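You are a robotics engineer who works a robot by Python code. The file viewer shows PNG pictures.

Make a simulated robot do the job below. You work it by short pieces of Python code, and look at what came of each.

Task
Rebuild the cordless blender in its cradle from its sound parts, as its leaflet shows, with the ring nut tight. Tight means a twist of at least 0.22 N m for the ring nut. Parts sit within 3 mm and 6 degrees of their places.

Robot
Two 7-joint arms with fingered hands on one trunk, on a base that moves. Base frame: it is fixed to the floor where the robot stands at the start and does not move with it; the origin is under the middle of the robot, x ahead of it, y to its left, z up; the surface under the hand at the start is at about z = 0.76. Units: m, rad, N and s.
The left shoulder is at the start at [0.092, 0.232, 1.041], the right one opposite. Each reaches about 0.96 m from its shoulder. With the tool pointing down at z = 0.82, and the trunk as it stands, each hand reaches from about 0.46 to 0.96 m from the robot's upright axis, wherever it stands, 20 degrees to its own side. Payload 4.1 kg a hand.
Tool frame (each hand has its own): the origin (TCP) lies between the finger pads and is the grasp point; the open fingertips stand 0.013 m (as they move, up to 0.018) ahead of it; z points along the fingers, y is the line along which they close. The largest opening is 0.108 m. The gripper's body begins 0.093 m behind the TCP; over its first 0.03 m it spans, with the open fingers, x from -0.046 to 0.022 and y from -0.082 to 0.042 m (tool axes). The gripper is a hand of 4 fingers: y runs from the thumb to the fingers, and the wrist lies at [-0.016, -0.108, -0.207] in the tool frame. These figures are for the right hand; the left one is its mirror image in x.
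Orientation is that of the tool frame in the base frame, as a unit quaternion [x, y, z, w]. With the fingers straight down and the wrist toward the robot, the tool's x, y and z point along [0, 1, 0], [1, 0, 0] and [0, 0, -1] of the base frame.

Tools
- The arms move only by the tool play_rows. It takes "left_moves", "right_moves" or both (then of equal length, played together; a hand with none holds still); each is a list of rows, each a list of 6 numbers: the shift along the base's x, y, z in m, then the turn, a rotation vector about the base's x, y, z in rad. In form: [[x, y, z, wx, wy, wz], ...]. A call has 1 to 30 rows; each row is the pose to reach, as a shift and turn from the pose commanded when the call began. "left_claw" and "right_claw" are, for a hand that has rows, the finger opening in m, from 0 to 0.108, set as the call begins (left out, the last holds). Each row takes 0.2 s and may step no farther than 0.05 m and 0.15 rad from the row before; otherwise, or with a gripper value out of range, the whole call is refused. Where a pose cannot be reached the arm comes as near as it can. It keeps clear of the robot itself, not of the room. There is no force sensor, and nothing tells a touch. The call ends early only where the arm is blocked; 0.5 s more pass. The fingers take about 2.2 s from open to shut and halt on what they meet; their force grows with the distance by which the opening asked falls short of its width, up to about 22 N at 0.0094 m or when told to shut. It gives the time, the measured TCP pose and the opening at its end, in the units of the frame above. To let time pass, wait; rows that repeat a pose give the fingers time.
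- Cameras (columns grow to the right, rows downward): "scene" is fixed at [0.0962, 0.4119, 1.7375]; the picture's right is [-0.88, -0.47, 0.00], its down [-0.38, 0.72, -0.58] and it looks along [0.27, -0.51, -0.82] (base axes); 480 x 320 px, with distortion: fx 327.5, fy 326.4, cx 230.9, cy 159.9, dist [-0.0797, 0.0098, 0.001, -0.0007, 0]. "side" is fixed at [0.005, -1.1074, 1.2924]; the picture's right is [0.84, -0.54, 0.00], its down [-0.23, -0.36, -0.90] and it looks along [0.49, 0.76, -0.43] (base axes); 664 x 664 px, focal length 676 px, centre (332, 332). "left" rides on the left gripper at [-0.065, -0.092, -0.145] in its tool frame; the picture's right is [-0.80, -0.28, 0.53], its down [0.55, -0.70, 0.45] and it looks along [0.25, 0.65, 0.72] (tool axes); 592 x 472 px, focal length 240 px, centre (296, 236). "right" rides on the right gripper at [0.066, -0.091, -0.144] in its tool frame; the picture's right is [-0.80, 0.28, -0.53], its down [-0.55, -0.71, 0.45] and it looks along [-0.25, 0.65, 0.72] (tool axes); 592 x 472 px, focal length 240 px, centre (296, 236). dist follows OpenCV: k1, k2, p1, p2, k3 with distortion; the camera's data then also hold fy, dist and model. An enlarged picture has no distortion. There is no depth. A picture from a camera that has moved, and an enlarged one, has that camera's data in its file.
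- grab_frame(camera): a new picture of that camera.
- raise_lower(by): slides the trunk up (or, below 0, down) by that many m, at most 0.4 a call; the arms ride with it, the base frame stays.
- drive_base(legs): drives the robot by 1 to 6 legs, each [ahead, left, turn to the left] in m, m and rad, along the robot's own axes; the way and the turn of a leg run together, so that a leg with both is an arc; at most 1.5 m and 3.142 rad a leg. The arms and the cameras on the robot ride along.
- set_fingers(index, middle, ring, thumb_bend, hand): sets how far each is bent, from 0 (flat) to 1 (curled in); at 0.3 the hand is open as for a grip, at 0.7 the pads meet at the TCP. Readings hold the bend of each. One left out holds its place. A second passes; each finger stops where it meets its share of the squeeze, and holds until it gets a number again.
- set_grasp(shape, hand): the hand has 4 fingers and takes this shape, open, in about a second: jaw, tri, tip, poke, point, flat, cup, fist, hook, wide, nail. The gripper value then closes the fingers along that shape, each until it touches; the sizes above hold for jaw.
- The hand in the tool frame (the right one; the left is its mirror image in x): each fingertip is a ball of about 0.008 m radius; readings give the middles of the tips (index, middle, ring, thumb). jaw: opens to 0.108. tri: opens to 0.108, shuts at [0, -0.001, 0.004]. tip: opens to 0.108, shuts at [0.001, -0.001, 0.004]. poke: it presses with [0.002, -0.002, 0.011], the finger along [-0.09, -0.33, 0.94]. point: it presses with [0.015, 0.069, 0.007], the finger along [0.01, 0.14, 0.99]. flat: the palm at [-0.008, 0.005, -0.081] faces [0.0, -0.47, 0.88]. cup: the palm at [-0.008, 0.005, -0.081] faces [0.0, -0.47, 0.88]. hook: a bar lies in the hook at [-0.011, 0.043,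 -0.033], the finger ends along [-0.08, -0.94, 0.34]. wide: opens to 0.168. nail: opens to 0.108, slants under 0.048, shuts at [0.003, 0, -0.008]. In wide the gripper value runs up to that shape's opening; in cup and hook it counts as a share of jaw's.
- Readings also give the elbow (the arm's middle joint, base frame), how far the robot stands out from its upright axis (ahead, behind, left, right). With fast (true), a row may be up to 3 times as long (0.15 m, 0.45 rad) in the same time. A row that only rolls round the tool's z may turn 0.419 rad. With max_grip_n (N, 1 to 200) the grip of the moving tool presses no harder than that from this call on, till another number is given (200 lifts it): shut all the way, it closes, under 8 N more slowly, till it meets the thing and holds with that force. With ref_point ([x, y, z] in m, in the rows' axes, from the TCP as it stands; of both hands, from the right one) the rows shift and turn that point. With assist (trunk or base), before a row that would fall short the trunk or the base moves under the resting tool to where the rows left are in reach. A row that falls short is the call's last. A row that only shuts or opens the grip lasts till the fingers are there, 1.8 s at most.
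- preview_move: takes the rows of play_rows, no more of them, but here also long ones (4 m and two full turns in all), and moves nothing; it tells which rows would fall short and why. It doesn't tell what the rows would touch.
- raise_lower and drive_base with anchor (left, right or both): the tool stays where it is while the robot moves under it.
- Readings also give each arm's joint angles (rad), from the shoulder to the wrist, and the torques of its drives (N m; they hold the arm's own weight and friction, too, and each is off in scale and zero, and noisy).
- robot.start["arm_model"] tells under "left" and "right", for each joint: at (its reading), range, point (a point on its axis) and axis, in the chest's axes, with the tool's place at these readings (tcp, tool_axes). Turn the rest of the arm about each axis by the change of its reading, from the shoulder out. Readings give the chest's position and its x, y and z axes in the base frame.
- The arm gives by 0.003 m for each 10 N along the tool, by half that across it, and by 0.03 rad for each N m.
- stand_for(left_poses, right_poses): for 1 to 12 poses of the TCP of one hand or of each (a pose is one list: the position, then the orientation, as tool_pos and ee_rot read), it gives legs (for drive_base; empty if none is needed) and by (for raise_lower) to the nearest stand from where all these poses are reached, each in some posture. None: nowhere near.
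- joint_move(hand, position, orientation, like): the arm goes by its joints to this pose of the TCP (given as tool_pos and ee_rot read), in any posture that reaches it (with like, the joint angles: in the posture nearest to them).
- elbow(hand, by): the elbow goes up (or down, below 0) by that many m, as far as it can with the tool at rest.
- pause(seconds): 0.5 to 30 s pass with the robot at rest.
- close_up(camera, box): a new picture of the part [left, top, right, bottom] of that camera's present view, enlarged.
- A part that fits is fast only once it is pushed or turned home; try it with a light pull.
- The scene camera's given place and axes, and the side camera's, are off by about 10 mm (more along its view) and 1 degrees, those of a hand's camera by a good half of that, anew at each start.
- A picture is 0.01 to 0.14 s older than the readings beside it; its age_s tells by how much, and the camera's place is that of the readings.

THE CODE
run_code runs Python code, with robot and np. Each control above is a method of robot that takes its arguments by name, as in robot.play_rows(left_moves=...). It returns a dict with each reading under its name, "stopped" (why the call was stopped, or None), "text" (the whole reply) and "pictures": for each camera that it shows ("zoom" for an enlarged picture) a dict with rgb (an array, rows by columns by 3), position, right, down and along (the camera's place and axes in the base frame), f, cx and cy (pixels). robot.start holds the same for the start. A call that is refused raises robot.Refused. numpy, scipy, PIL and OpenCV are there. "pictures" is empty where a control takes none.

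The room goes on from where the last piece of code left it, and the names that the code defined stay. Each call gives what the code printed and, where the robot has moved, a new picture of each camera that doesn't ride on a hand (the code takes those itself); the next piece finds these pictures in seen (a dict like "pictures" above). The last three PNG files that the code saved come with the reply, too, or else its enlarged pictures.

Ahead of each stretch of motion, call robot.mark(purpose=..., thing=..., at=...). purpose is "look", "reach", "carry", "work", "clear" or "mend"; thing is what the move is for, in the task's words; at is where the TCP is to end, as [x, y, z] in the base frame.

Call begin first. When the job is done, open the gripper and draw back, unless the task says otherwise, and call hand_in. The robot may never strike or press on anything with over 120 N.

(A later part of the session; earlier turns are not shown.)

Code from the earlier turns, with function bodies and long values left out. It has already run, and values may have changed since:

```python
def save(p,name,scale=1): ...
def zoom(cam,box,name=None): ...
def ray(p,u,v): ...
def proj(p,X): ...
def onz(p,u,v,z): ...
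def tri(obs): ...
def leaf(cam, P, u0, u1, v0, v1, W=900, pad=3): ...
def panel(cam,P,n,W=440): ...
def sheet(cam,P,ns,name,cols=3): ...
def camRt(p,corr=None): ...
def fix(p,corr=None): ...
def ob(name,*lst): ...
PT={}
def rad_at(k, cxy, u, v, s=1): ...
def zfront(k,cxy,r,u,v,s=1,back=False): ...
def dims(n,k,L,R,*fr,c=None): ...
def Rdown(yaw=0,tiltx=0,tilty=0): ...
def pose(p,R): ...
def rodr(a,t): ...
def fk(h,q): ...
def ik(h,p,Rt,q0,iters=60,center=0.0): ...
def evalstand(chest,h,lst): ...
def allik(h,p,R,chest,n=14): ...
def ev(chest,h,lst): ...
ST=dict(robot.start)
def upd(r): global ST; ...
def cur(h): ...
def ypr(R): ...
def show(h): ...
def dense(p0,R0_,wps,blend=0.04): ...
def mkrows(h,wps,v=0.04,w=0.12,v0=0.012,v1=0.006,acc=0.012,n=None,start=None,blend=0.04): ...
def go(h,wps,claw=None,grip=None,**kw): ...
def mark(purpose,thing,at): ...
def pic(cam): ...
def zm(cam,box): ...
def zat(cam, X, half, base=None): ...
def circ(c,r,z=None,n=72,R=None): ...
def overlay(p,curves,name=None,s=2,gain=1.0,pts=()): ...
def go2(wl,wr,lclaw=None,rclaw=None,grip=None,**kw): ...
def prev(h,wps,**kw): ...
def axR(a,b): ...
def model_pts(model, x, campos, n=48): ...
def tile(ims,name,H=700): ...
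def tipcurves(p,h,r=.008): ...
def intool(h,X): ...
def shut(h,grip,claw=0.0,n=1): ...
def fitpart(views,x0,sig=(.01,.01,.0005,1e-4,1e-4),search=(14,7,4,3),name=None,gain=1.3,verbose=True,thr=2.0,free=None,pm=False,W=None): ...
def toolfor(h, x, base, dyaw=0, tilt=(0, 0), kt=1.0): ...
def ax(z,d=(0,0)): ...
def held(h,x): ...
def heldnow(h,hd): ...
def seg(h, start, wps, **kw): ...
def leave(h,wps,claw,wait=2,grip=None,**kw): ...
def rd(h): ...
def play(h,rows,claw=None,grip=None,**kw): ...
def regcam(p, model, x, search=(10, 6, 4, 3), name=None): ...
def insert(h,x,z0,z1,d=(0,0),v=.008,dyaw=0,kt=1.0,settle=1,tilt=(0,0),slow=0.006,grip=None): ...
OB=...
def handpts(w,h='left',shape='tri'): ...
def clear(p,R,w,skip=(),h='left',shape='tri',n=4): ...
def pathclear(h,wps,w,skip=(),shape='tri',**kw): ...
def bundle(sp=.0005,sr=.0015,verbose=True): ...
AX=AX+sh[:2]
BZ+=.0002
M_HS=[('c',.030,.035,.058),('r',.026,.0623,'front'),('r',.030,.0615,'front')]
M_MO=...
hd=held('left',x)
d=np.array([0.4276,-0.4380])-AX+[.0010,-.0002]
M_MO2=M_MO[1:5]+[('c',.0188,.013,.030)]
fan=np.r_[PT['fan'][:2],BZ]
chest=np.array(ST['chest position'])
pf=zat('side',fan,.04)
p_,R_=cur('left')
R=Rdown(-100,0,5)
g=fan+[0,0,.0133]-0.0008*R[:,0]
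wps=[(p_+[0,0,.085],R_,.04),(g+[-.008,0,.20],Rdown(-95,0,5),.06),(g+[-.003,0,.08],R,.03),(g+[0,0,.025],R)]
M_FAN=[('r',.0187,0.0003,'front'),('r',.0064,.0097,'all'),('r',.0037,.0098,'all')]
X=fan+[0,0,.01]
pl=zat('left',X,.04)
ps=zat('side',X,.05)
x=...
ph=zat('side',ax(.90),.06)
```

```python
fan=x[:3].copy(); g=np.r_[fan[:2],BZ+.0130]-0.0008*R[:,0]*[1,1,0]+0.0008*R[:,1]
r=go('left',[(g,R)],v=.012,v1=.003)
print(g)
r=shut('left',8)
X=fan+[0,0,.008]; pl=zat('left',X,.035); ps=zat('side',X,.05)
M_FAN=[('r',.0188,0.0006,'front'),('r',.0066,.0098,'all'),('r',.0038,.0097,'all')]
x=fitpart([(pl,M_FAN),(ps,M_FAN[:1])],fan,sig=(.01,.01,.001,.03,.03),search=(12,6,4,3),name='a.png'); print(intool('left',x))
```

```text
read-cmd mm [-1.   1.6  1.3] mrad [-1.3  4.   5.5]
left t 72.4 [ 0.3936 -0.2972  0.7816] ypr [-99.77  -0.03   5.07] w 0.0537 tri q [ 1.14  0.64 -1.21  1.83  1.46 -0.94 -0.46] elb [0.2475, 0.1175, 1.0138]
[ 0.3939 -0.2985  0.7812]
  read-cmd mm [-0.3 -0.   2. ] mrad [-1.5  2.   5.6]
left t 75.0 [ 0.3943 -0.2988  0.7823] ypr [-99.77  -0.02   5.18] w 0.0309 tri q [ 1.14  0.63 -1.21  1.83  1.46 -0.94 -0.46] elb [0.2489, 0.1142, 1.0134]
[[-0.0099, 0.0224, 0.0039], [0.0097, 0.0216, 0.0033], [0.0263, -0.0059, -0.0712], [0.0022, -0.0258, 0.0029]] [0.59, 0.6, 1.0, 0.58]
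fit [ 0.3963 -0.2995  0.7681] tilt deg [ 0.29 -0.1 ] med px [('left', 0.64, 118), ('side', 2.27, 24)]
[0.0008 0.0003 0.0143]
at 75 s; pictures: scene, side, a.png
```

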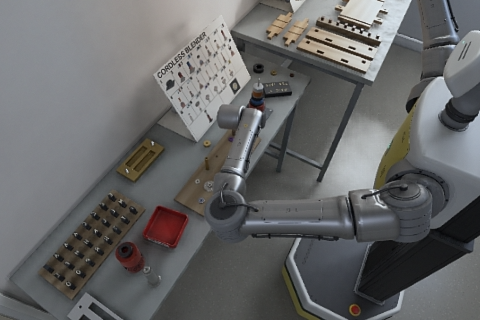

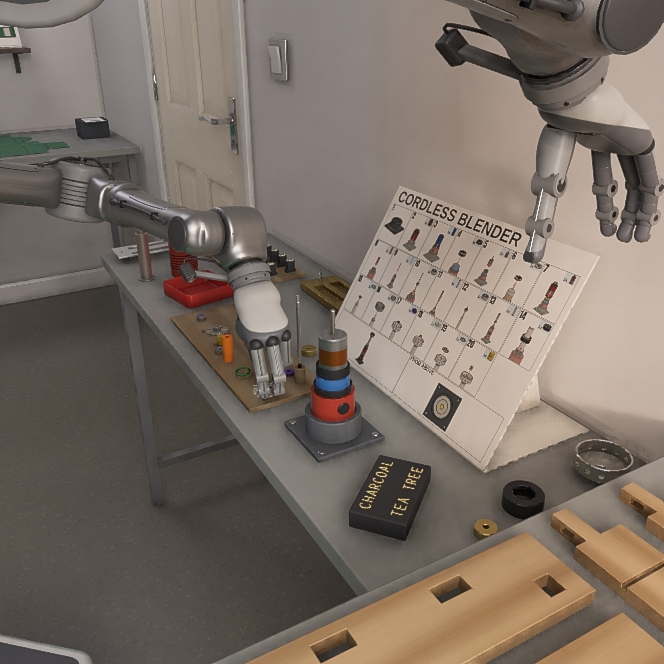

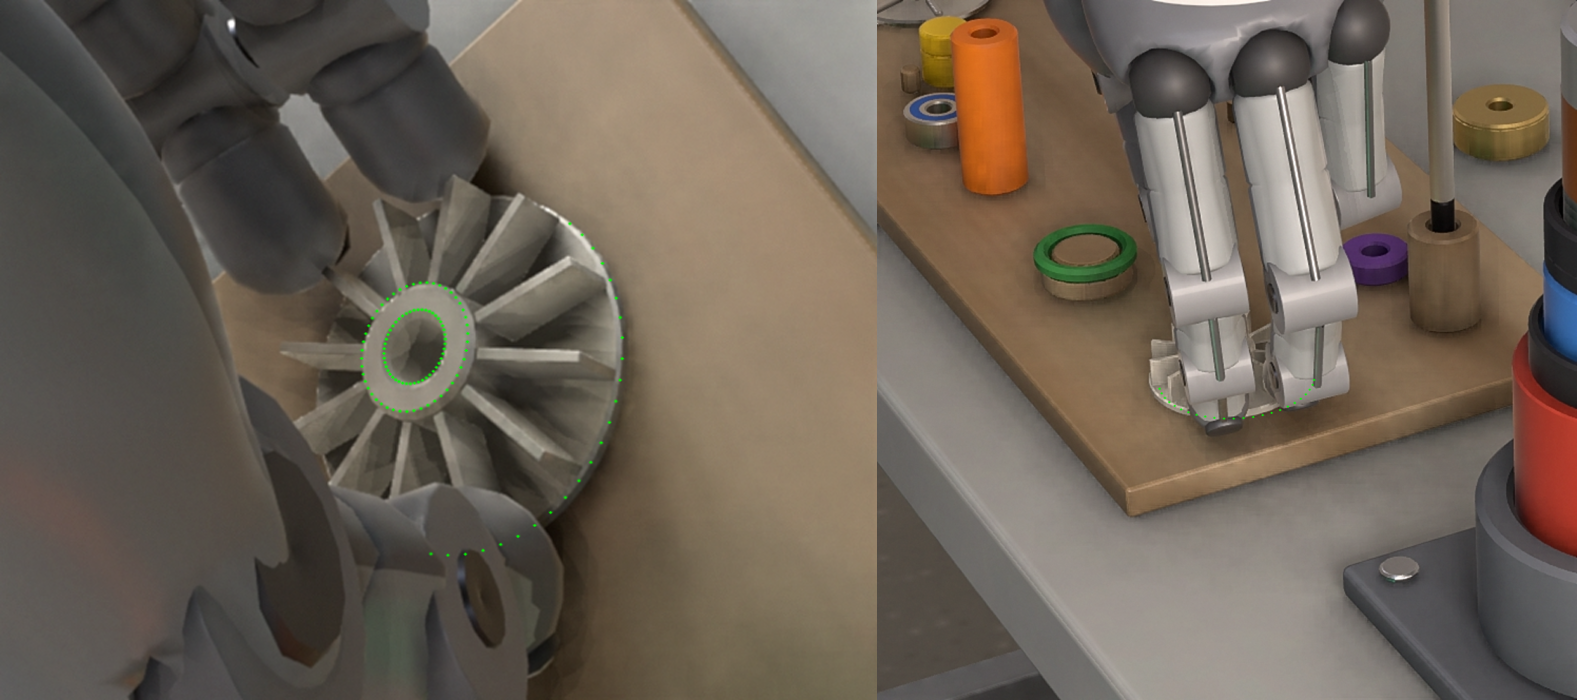

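```python
hd=held('left',x); p_,R_=cur('left')
mark('carry','fan',ax(.927))
r=go('left',[(p_+[-.002,0,.02],R_)],v=.01,v0=.003,v1=.006)
X=heldnow('left',hd)[:3]+[0,0,.008]; pl=zat('left',X,.035); ps=zat('side',X,.05)
x=fitpart([(pl,M_FAN),(ps,M_FAN[:1])],heldnow('left',hd),sig=(.01,.01,.003,.05,.05),search=(12,6,4,3),name='a.png'); print(intool('left',x),hd)
```

```text
read-cmd mm [0.5 0.8 0.3] mrad [-1.5  2.   5.6]
left t 76.2 [ 0.3931 -0.298   0.8006] ypr [-99.77  -0.02   5.18] w 0.0232 tri q [ 1.16  0.65 -1.2   1.85  1.48 -0.95 -0.44] elb [0.2536, 0.1164, 1.0319]
fit [ 0.3943 -0.2974  0.7878] tilt deg [1.06 0.17] med px [('left', 1.62, 90), ('side', 1.58, 24)]
[-0.0001 -0.0008  0.0128] (array([0.0008, 0.0003, 0.0143]), array([ 0.0956,  0.0012, -0.9954]))
at 76 s; pictures: scene, side, a.png
```

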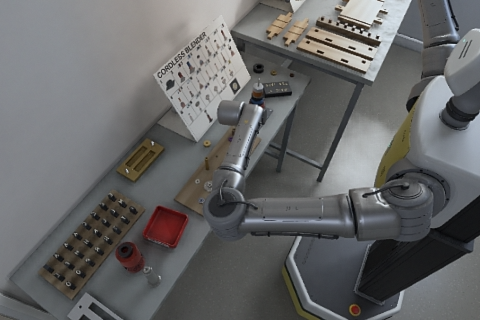

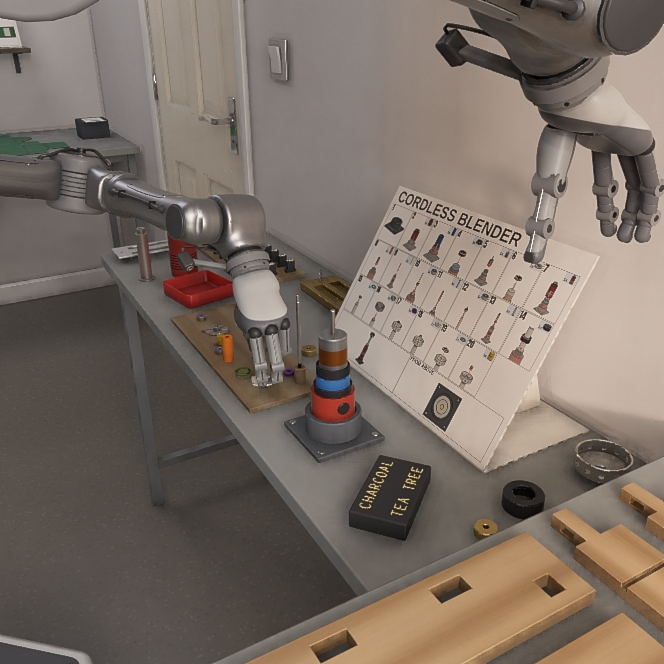

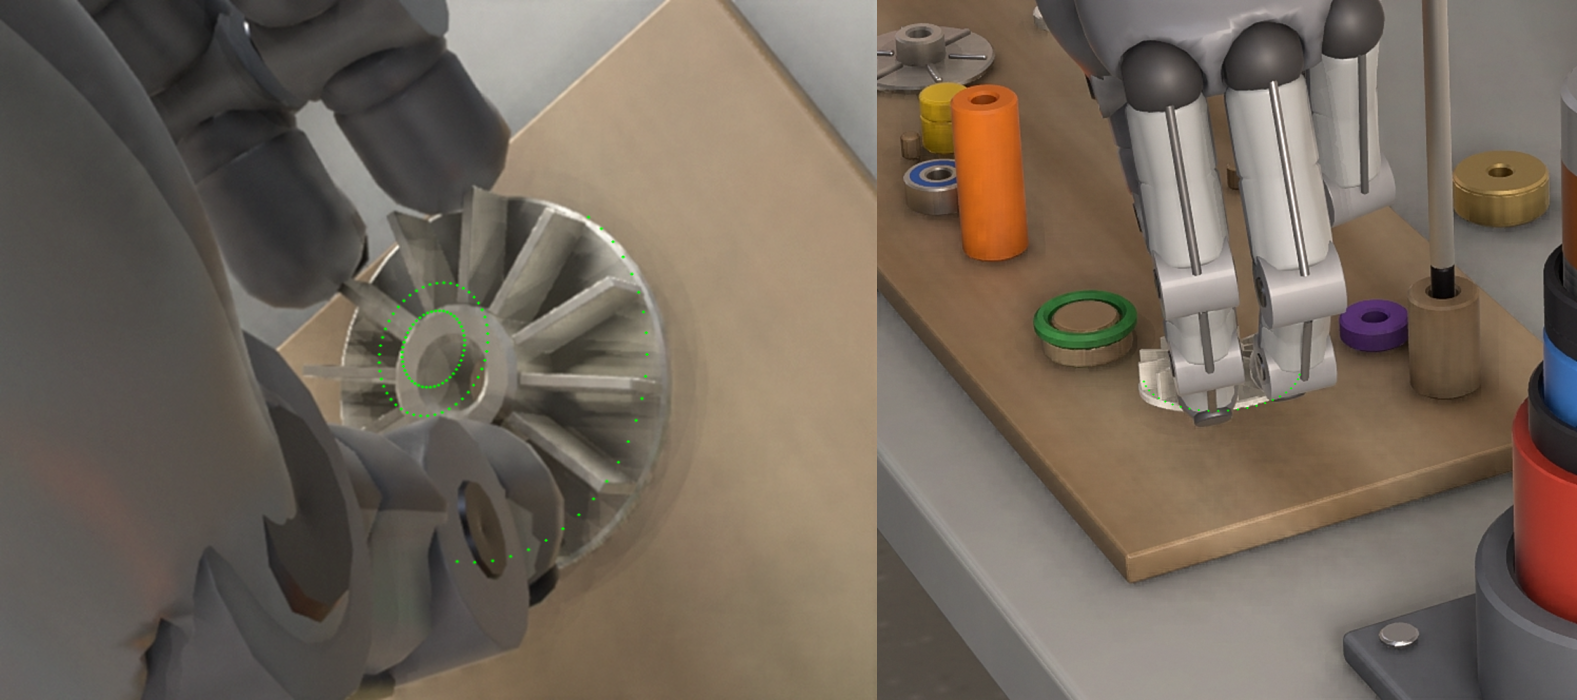

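```python
print(ST['left_fingertips'],ST['left_bend'])
pl=zat('left',X,.028); ps=zat('side',X,.04); pc=zat('scene',X,.05)
save(pl,'b.png',2); tile([ps['rgb'],pc['rgb']],'c.png')
p_,R_=cur('left')
for a0 in ([0,0.15],[0,0.3]):
    x=fitpart([(pl,M_FAN)],np.r_[p_+R_@[-.001,-.003,.0145],a0],sig=(.005,.005,.003,.2,.2),search=(20,12,6,4,3),name='a.png'); print(intool('left',x))
```

```text
[[-0.009, 0.0175, 0.0034], [0.009, 0.0175, 0.0039], [0.0263, -0.0059, -0.0712], [0.0007, -0.0204, 0.0031]] [0.62, 0.63, 1.0, 0.61]
fit [ 0.3944 -0.2962  0.7864] tilt deg [1.42 7.85] med px [('left', 0.77, 113)]
[-0.0003 -0.002   0.0142]
fit [ 0.3942 -0.2967  0.7861] tilt deg [3.4  9.24] med px [('left', 0.9, 114)]
[-0.0005 -0.0015  0.0145]
at 76 s; pictures: b.png, c.png, a.png
```

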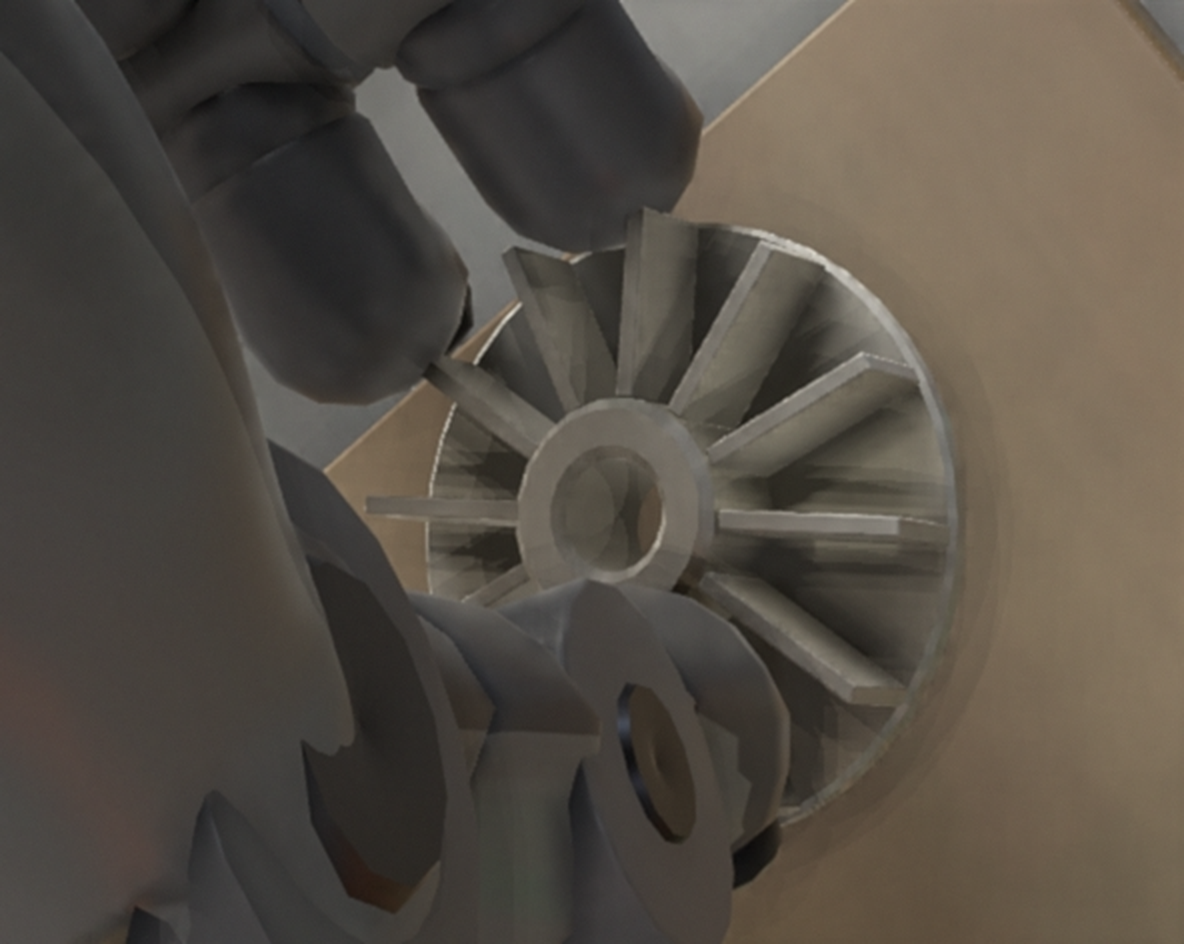

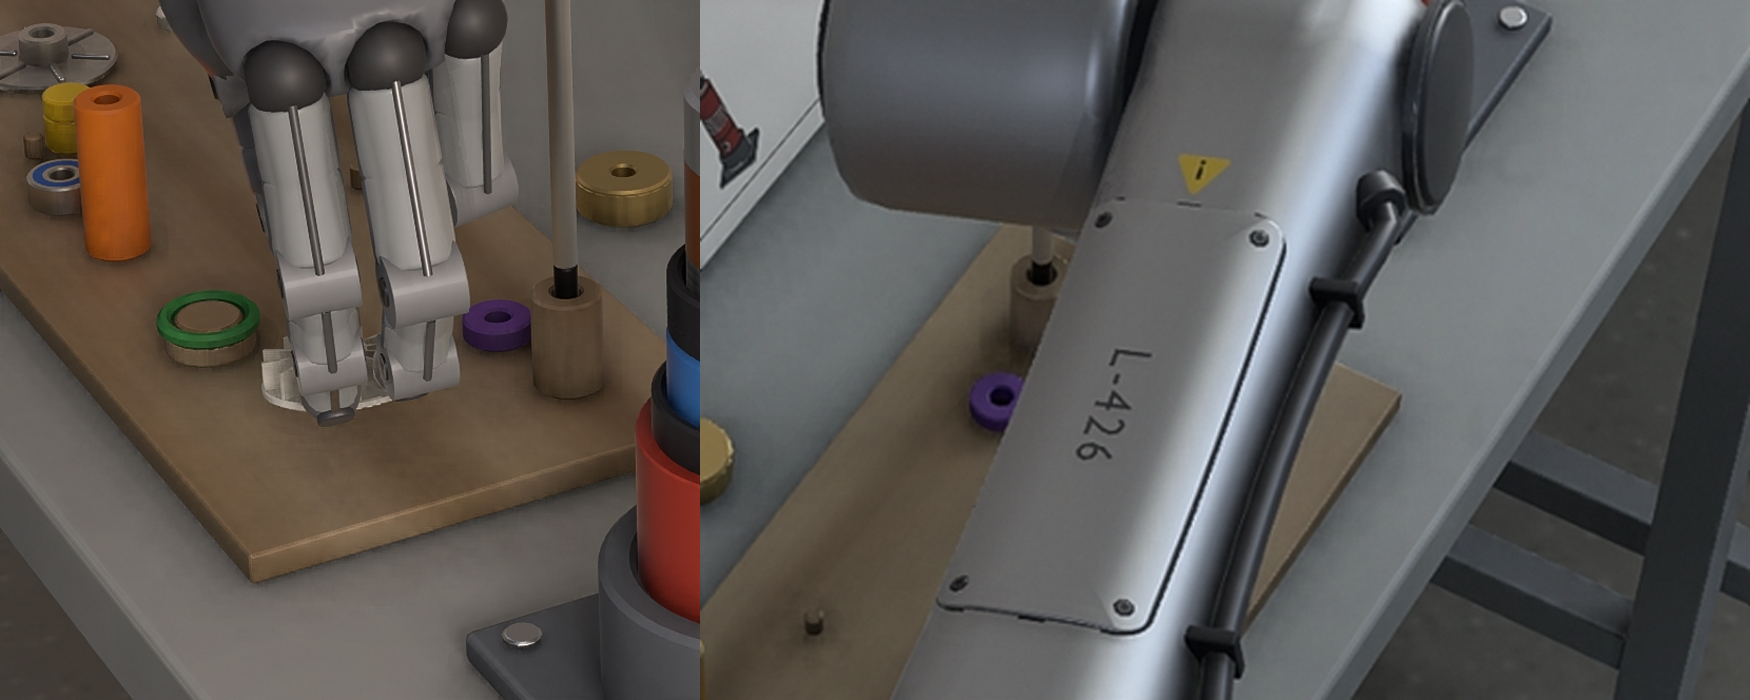

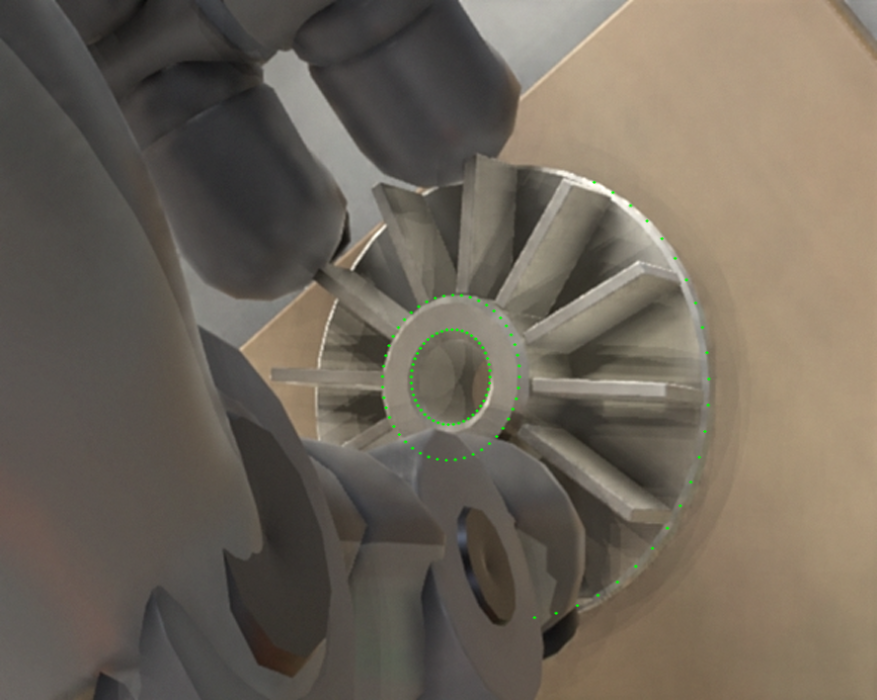

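```python
p_,R_=cur('left')
mark('mend','fan',p_+[0,0,-.017])
r=go('left',[(p_+[0.001,0,-.0175],R_)],v=.006,v0=.003,v1=.002)
p_,R_=cur('left')
r=leave('left',[(p_+[0,0,.021],R_)],.050,wait=4,v=.012,v0=.004)
r=upd(robot.set_grasp(shape='nail',hand='left')); print(r['left_fingertips'],r['left_width'])
r=play('left',[[0]*6],claw=.047); show('left'); print(r['left_fingertips'],r['left_bend'])
X=fan+[0,0,.015]; pl=zat('left',X,.045); ps=zat('side',X+[0,0,.02],.06)
x=fitpart([(pl,M_FAN),(ps,M_FAN[:1])],fan,sig=(.01,.01,.0005,1e-4,1e-4),search=(25,15,8,4,3),name='a.png'); print(intool('left',x))
```

```text
read-cmd mm [-0.1 -0.9  4.4] mrad [-1.7 -0.   5.6]
left t 77.3 [ 0.3935 -0.2997  0.7872] ypr [-99.77  -0.01   5.29] w 0.0231 tri q [ 1.14  0.64 -1.22  1.83  1.46 -0.93 -0.46] elb [0.251, 0.118, 1.0211]
  read-cmd mm [ 0.1 -1.2  0.5] mrad [ 0.3 -2.2  1.7]
left t 80.1 [ 0.3937 -0.3     0.8043] ypr [-99.99   0.13   5.4 ] w 0.0508 tri q [ 1.16  0.65 -1.2   1.85  1.48 -0.96 -0.44] elb [0.254, 0.1173, 1.027]
[[-0.0002, 0.0611, 0.0036], [0.0104, -0.0036, -0.0466], [0.027, -0.008, -0.0606], [0.007, -0.06, 0.0009]] 0.1002
  read-cmd mm [-0.7  0.6  0.4] mrad [ 2.5 -0.4  1.8]
left t 83.2 [ 0.3929 -0.2982  0.8042] ypr [-99.98   0.23   5.27] w 0.0484 nail q [ 1.16  0.65 -1.2   1.85  1.48 -0.96 -0.44] elb [0.254, 0.1173, 1.027]
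[[0.0002, 0.0307, -0.0085], [0.0095, -0.0035, -0.0509], [0.027, -0.008, -0.0606], [0.001, -0.0311, -0.0095]] [0.58, 0.93, 0.95, 0.31]
fit [ 0.3956 -0.2928  0.7689] tilt deg [-0. -0.] med px [('left', 0.47, 120), ('side', 0.97, 24)]
[-0.0016 -0.0056  0.0353]
at 83 s; pictures: scene, side, a.png
```

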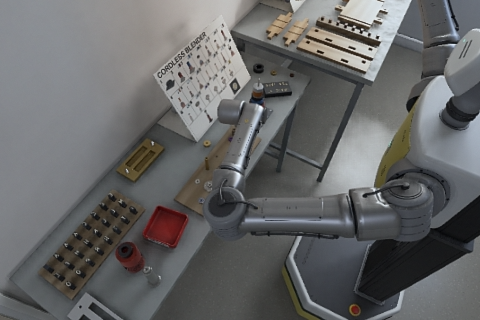

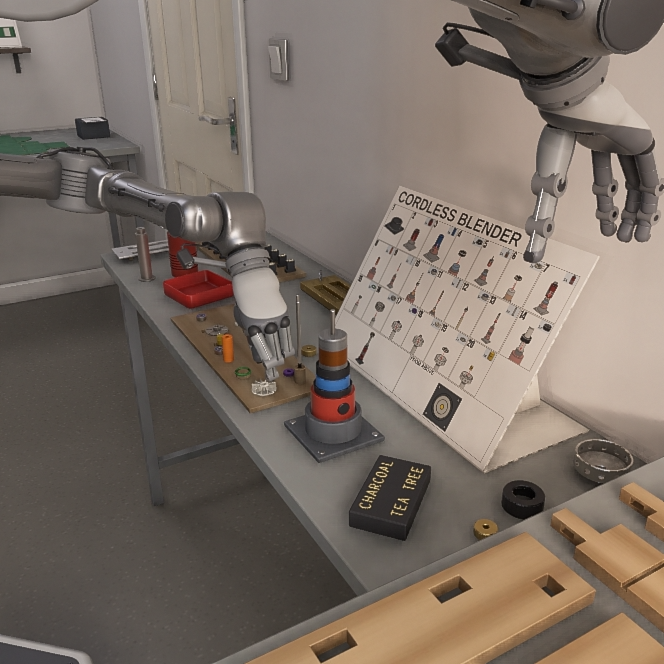

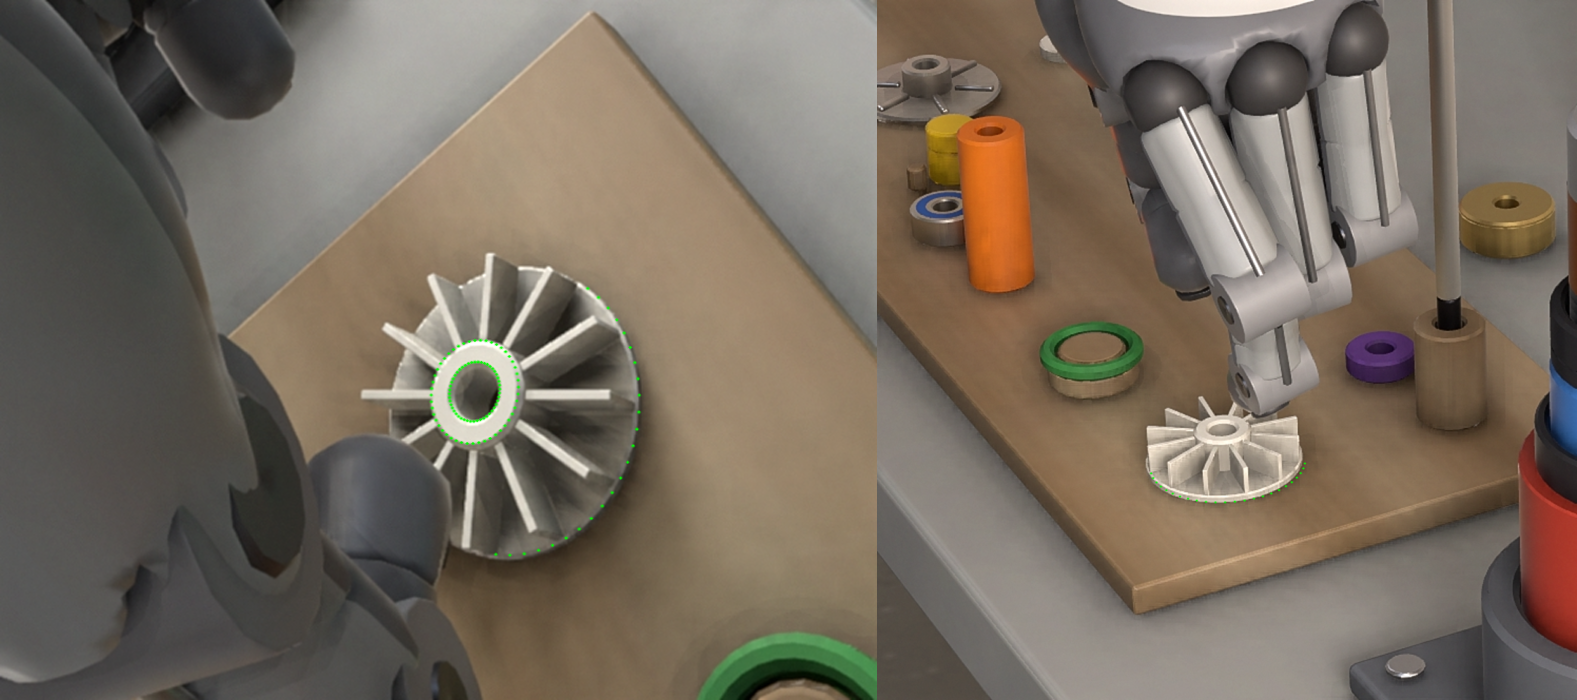

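```python
p_,R_=cur('left'); fan=x[:3].copy()
pl=zat('left',p_+[0,0,.009],.042); ps=zat('side',p_,.03); pc=zat('scene',p_,.03)
overlay(pl,tipcurves(pl,'left'),'a.png',gain=1.8); overlay(ps,tipcurves(ps,'left'),'b.png',gain=1.4); overlay(pc,tipcurves(pc,'left'),'c.png',gain=1.4)
```

```text
at 83 s; pictures: a.png, b.png, c.png
```

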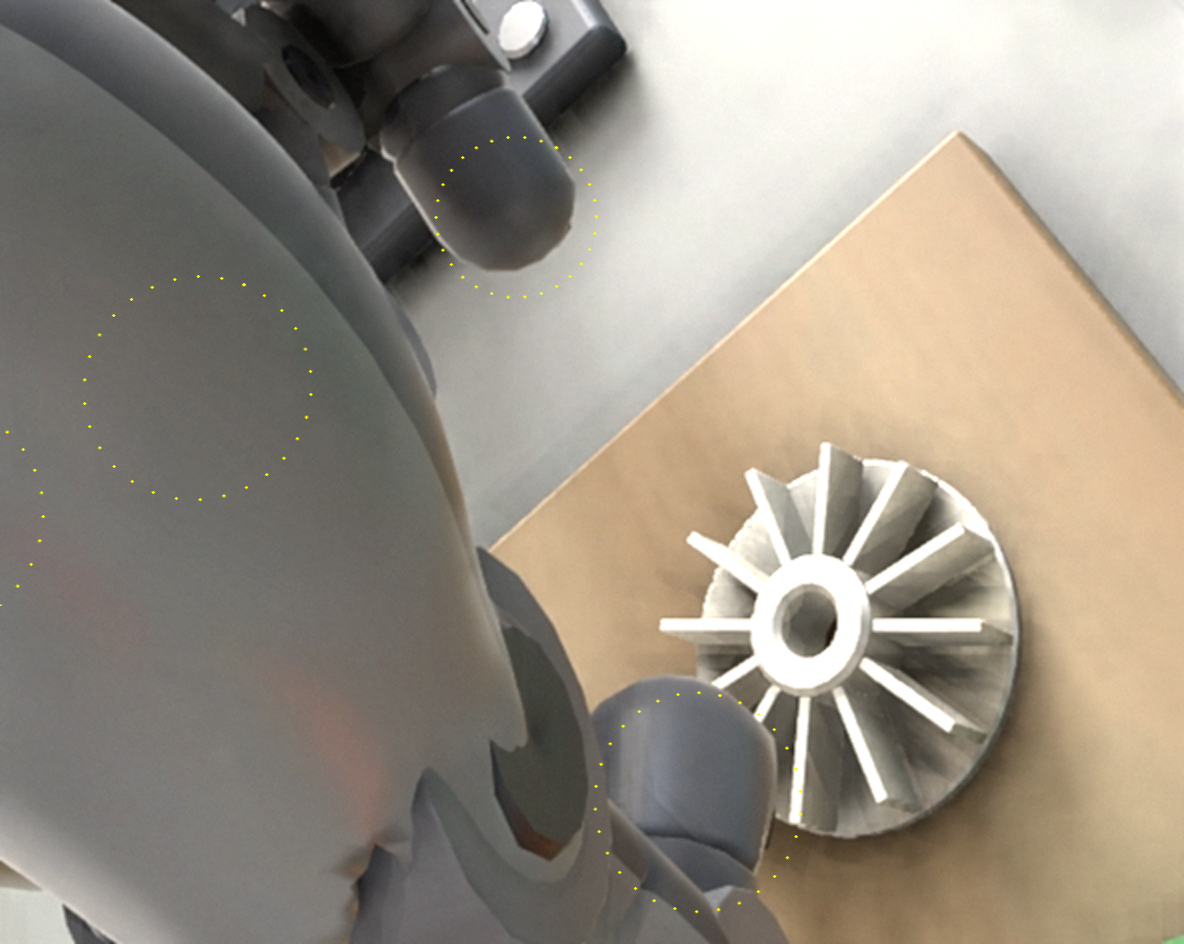

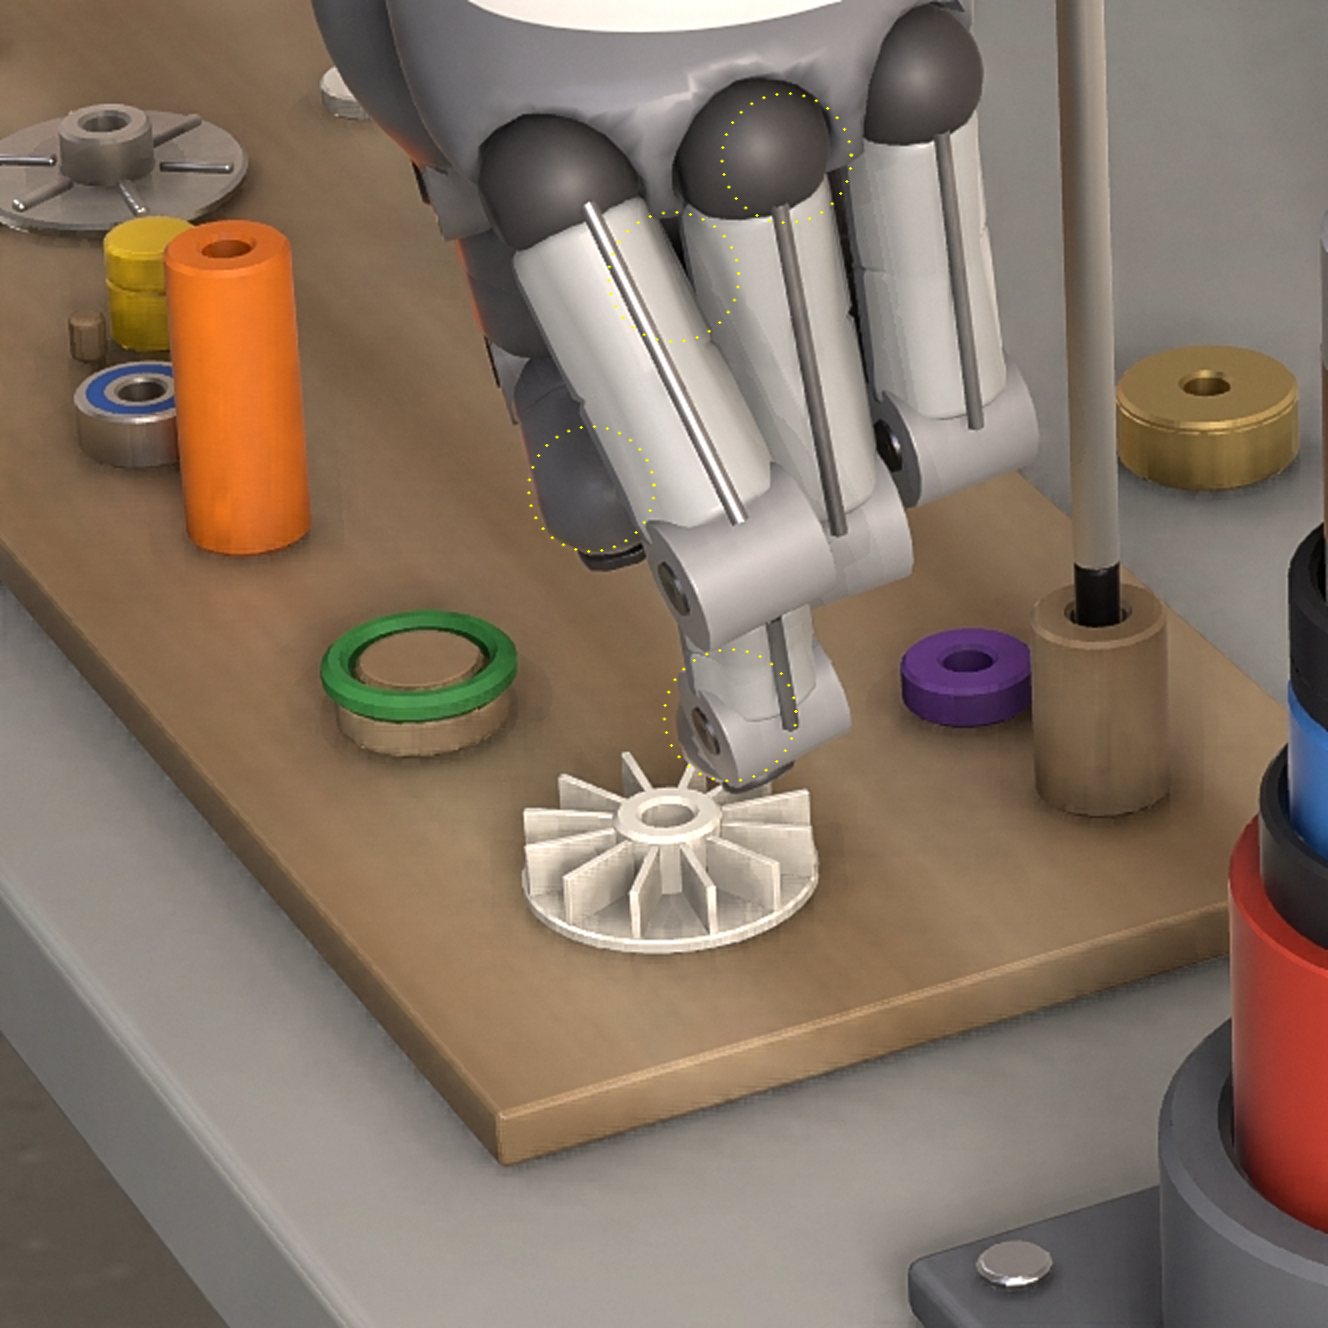

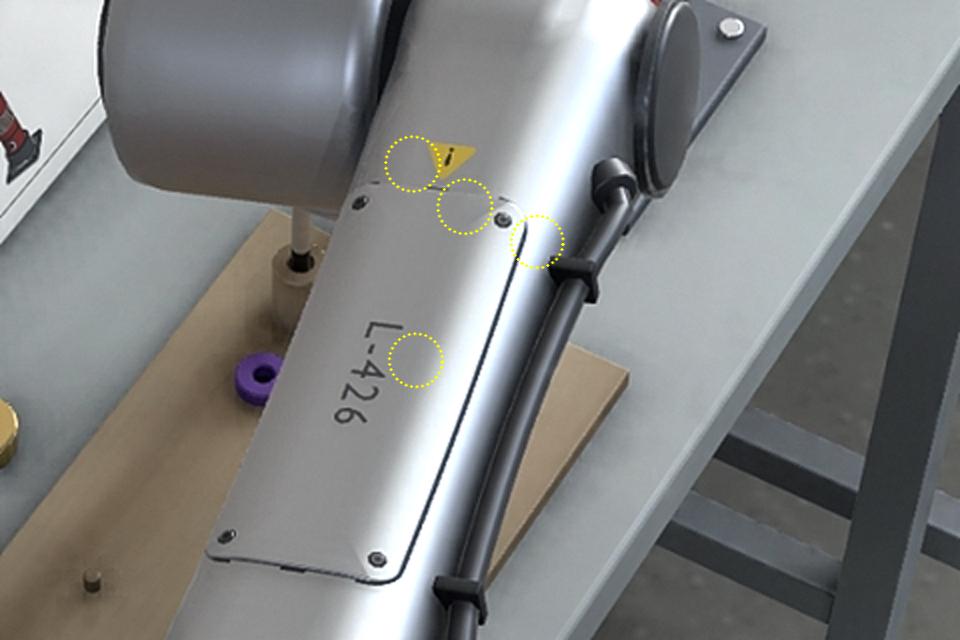

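```python
R=Rdown(-112,0,5); c=np.array([fan[0]-.0003,fan[1]+.0002,BZ+.009])
g=c-R@np.array([0.0003,0,-.009]); g[2]=BZ-.0003
print(g,clear(g+[0,0,.012],R,.06,['fan']))
r=go('left',[(g+[0,0,.016],R,.008),(g,R)],v=.010,v1=.002)
print(r['left_fingertips'],r['left_joint torques'])
X=fan+[0,0,.008]; pl=zat('left',X,.035); ps=zat('side',X,.04)
x=fitpart([(pl,M_FAN),(ps,M_FAN[:1])],fan,sig=(.01,.01,.0005,1e-4,1e-4),search=(12,6,4,3),name='a.png'); print(intool('left',x+[0,0,.009,0,0]))
```

```text
[ 0.3957 -0.2928  0.7679] [(13, 'oring'), (13, 'shaft'), (20, 'seal'), (35, 'stand')]
  read-cmd mm [-1.1 -1.7  2.3] mrad [1.8 3.  1. ]
left t 84.5 [ 0.3953 -0.2951  0.7698] ypr [-112.04   -0.11    4.81] w 0.0484 nail q [ 1.14  0.59 -1.19  1.71  1.65 -1.02 -0.8 ] elb [0.2521, 0.1012, 1.0146]
[[0.0002, 0.0307, -0.0085], [0.0095, -0.0035, -0.0509], [0.027, -0.008, -0.0606], [0.001, -0.0311, -0.0095]] [29.62, 8.09, 5.55, 2.78, -0.6, 1.21, -0.44]
fit [ 0.3962 -0.2918  0.769 ] tilt deg [ 0. -0.] med px [('left', 1.05, 119), ('side', 1.23, 23)]
[ 0.0003 -0.0034 -0.0082]
at 85 s; pictures: scene, side, a.png
```

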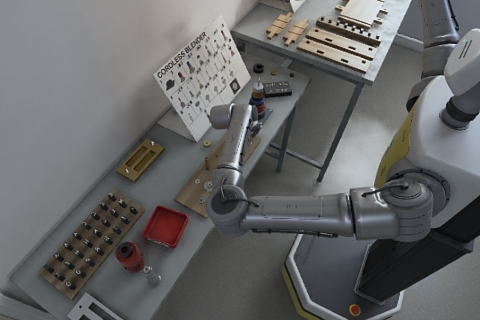

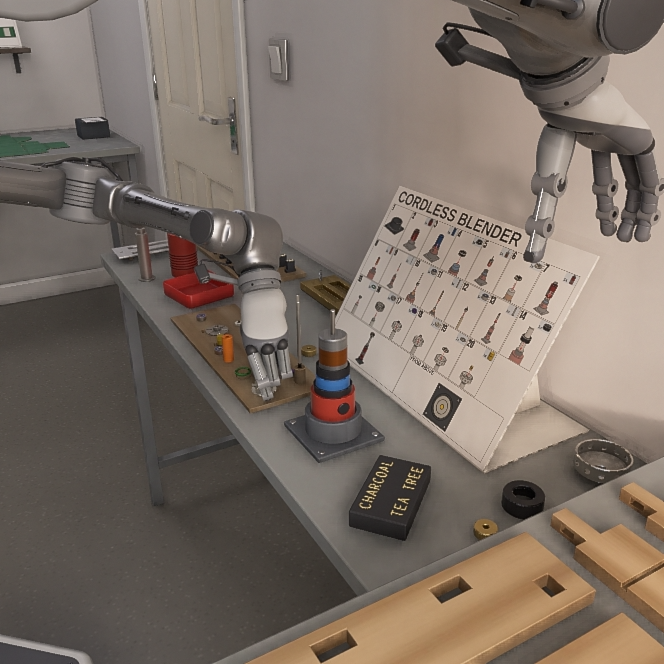

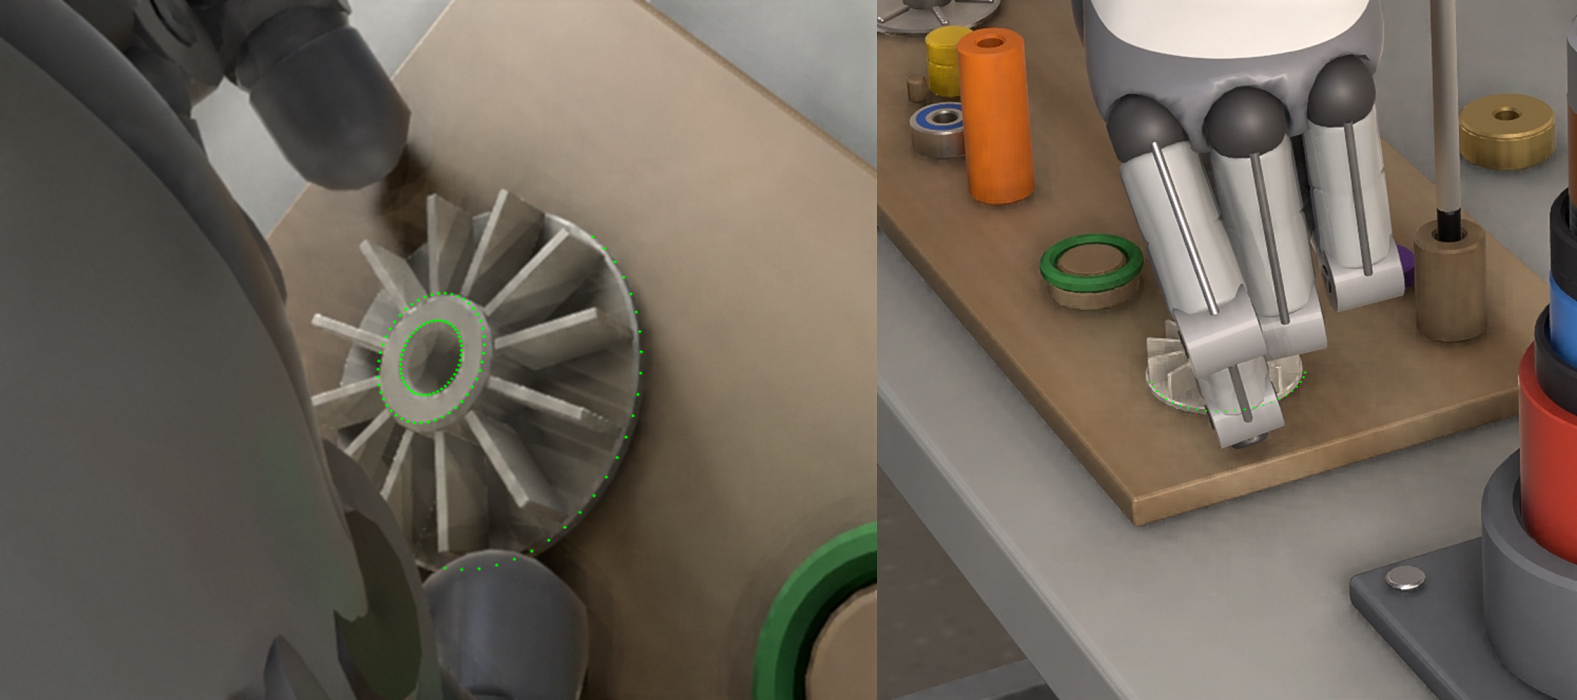

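```python
r=play('left',[[0,.001,-.001,0,0,0]]+[[0,.001,-.001,0,0,0]]*7,claw=0,grip=5); show('left'); print(r['left_fingertips'],r['left_bend'],r['left_joint torques'])
pl=zat('left',X,.035); ps=zat('side',X,.04)
x=fitpart([(pl,M_FAN),(ps,M_FAN[:1])],x,sig=(.01,.01,.002,.05,.05),search=(20,12,6,4,3),name='a.png'); print(intool('left',x))
```

```text
read-cmd mm [-1.9  0.5  2.8] mrad [-2.1  3.7  0.9]
left t 86.5 [ 0.3945 -0.2919  0.7693] ypr [-112.05   -0.34    4.85] w 0.0343 nail q [ 1.14  0.6  -1.19  1.71  1.65 -1.02 -0.81] elb [0.2538, 0.1023, 1.0148]
[[-0.0004, 0.0243, -0.0078], [0.009, -0.0044, -0.0604], [0.0275, -0.0059, -0.0685], [0.0, -0.0253, -0.0086]] [0.66, 0.99, 1.0, 0.3] [28.48, 10.64, 4.08, 2.5, -0.65, 0.54, -0.46]
fit [ 0.3943 -0.2927  0.7685] tilt deg [-0.17 -0.66] med px [('left', 0.61, 112), ('side', 0.39, 23)]
[0.0001 0.0008 0.0008]
at 87 s; pictures: scene, side, a.png
```

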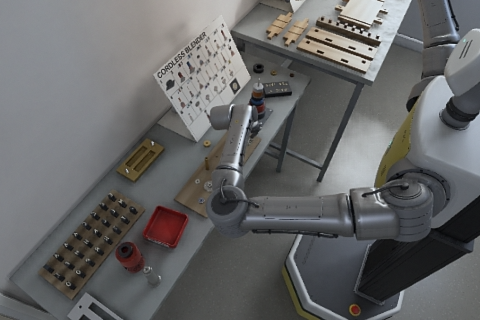

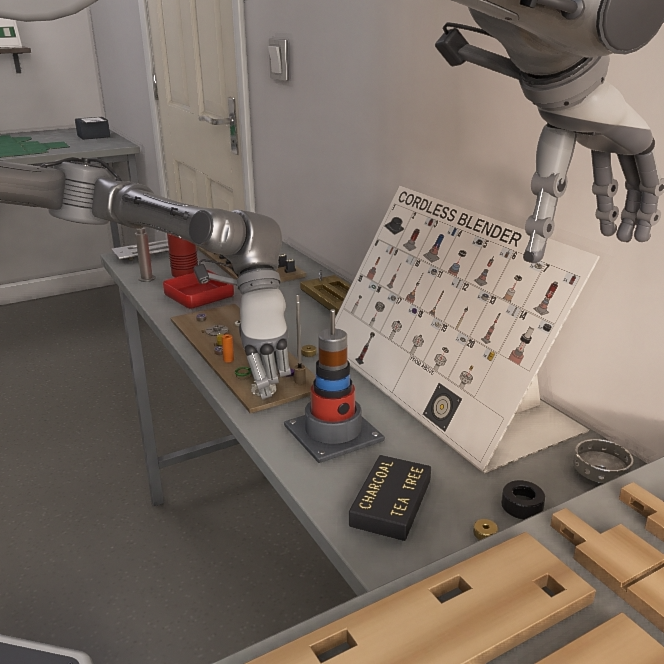

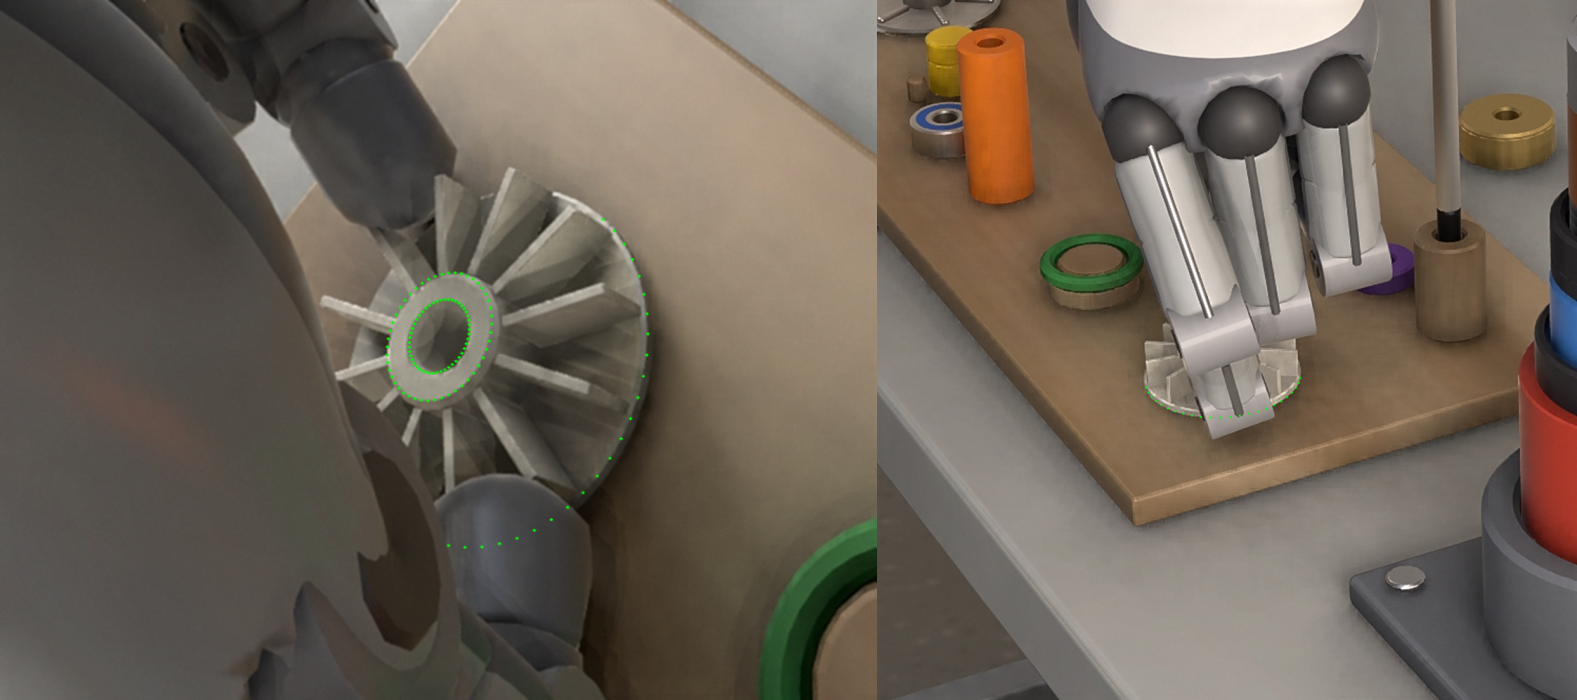

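```python
hd=held('left',x); p_,R_=cur('left')
mark('carry','fan',ax(.914))
r=go('left',[(p_+[-.002,0,.024],R_)],v=.008,v0=.004,v1=.008); print(r['left_fingertips'])
X=heldnow('left',hd)[:3]+[0,0,.006]; pl=zat('left',X,.03); ps=zat('side',X,.04)
x=fitpart([(pl,M_FAN),(ps,M_FAN[:1])],heldnow('left',hd),sig=(.01,.01,.003,.1,.1),search=(16,10,6,4,3),name='a.png'); print(intool('left',x),hd)
```

```text
read-cmd mm [-0.7  0.2  1.6] mrad [-0.1  3.3 -1. ]
left t 87.8 [ 0.3937 -0.2922  0.7921] ypr [-112.16   -0.22    4.83] w 0.0339 nail q [ 1.16  0.61 -1.17  1.75  1.66 -1.04 -0.77] elb [0.2549, 0.1027, 1.0253]
[[-0.0004, 0.0243, -0.0078], [0.0093, -0.0029, -0.062], [0.0272, -0.0067, -0.0688], [0.0, -0.0253, -0.0086]]
fit [ 0.392  -0.293   0.7899] tilt deg [-0.77 -1.65] med px [('left', 0.93, 113), ('side', 1.87, 24)]
[-0.0015  0.0014  0.002 ] (array([0.0001, 0.0008, 0.0008]), array([ 0.0861,  0.0178, -0.9961]))
at 88 s; pictures: scene, side, a.png
```

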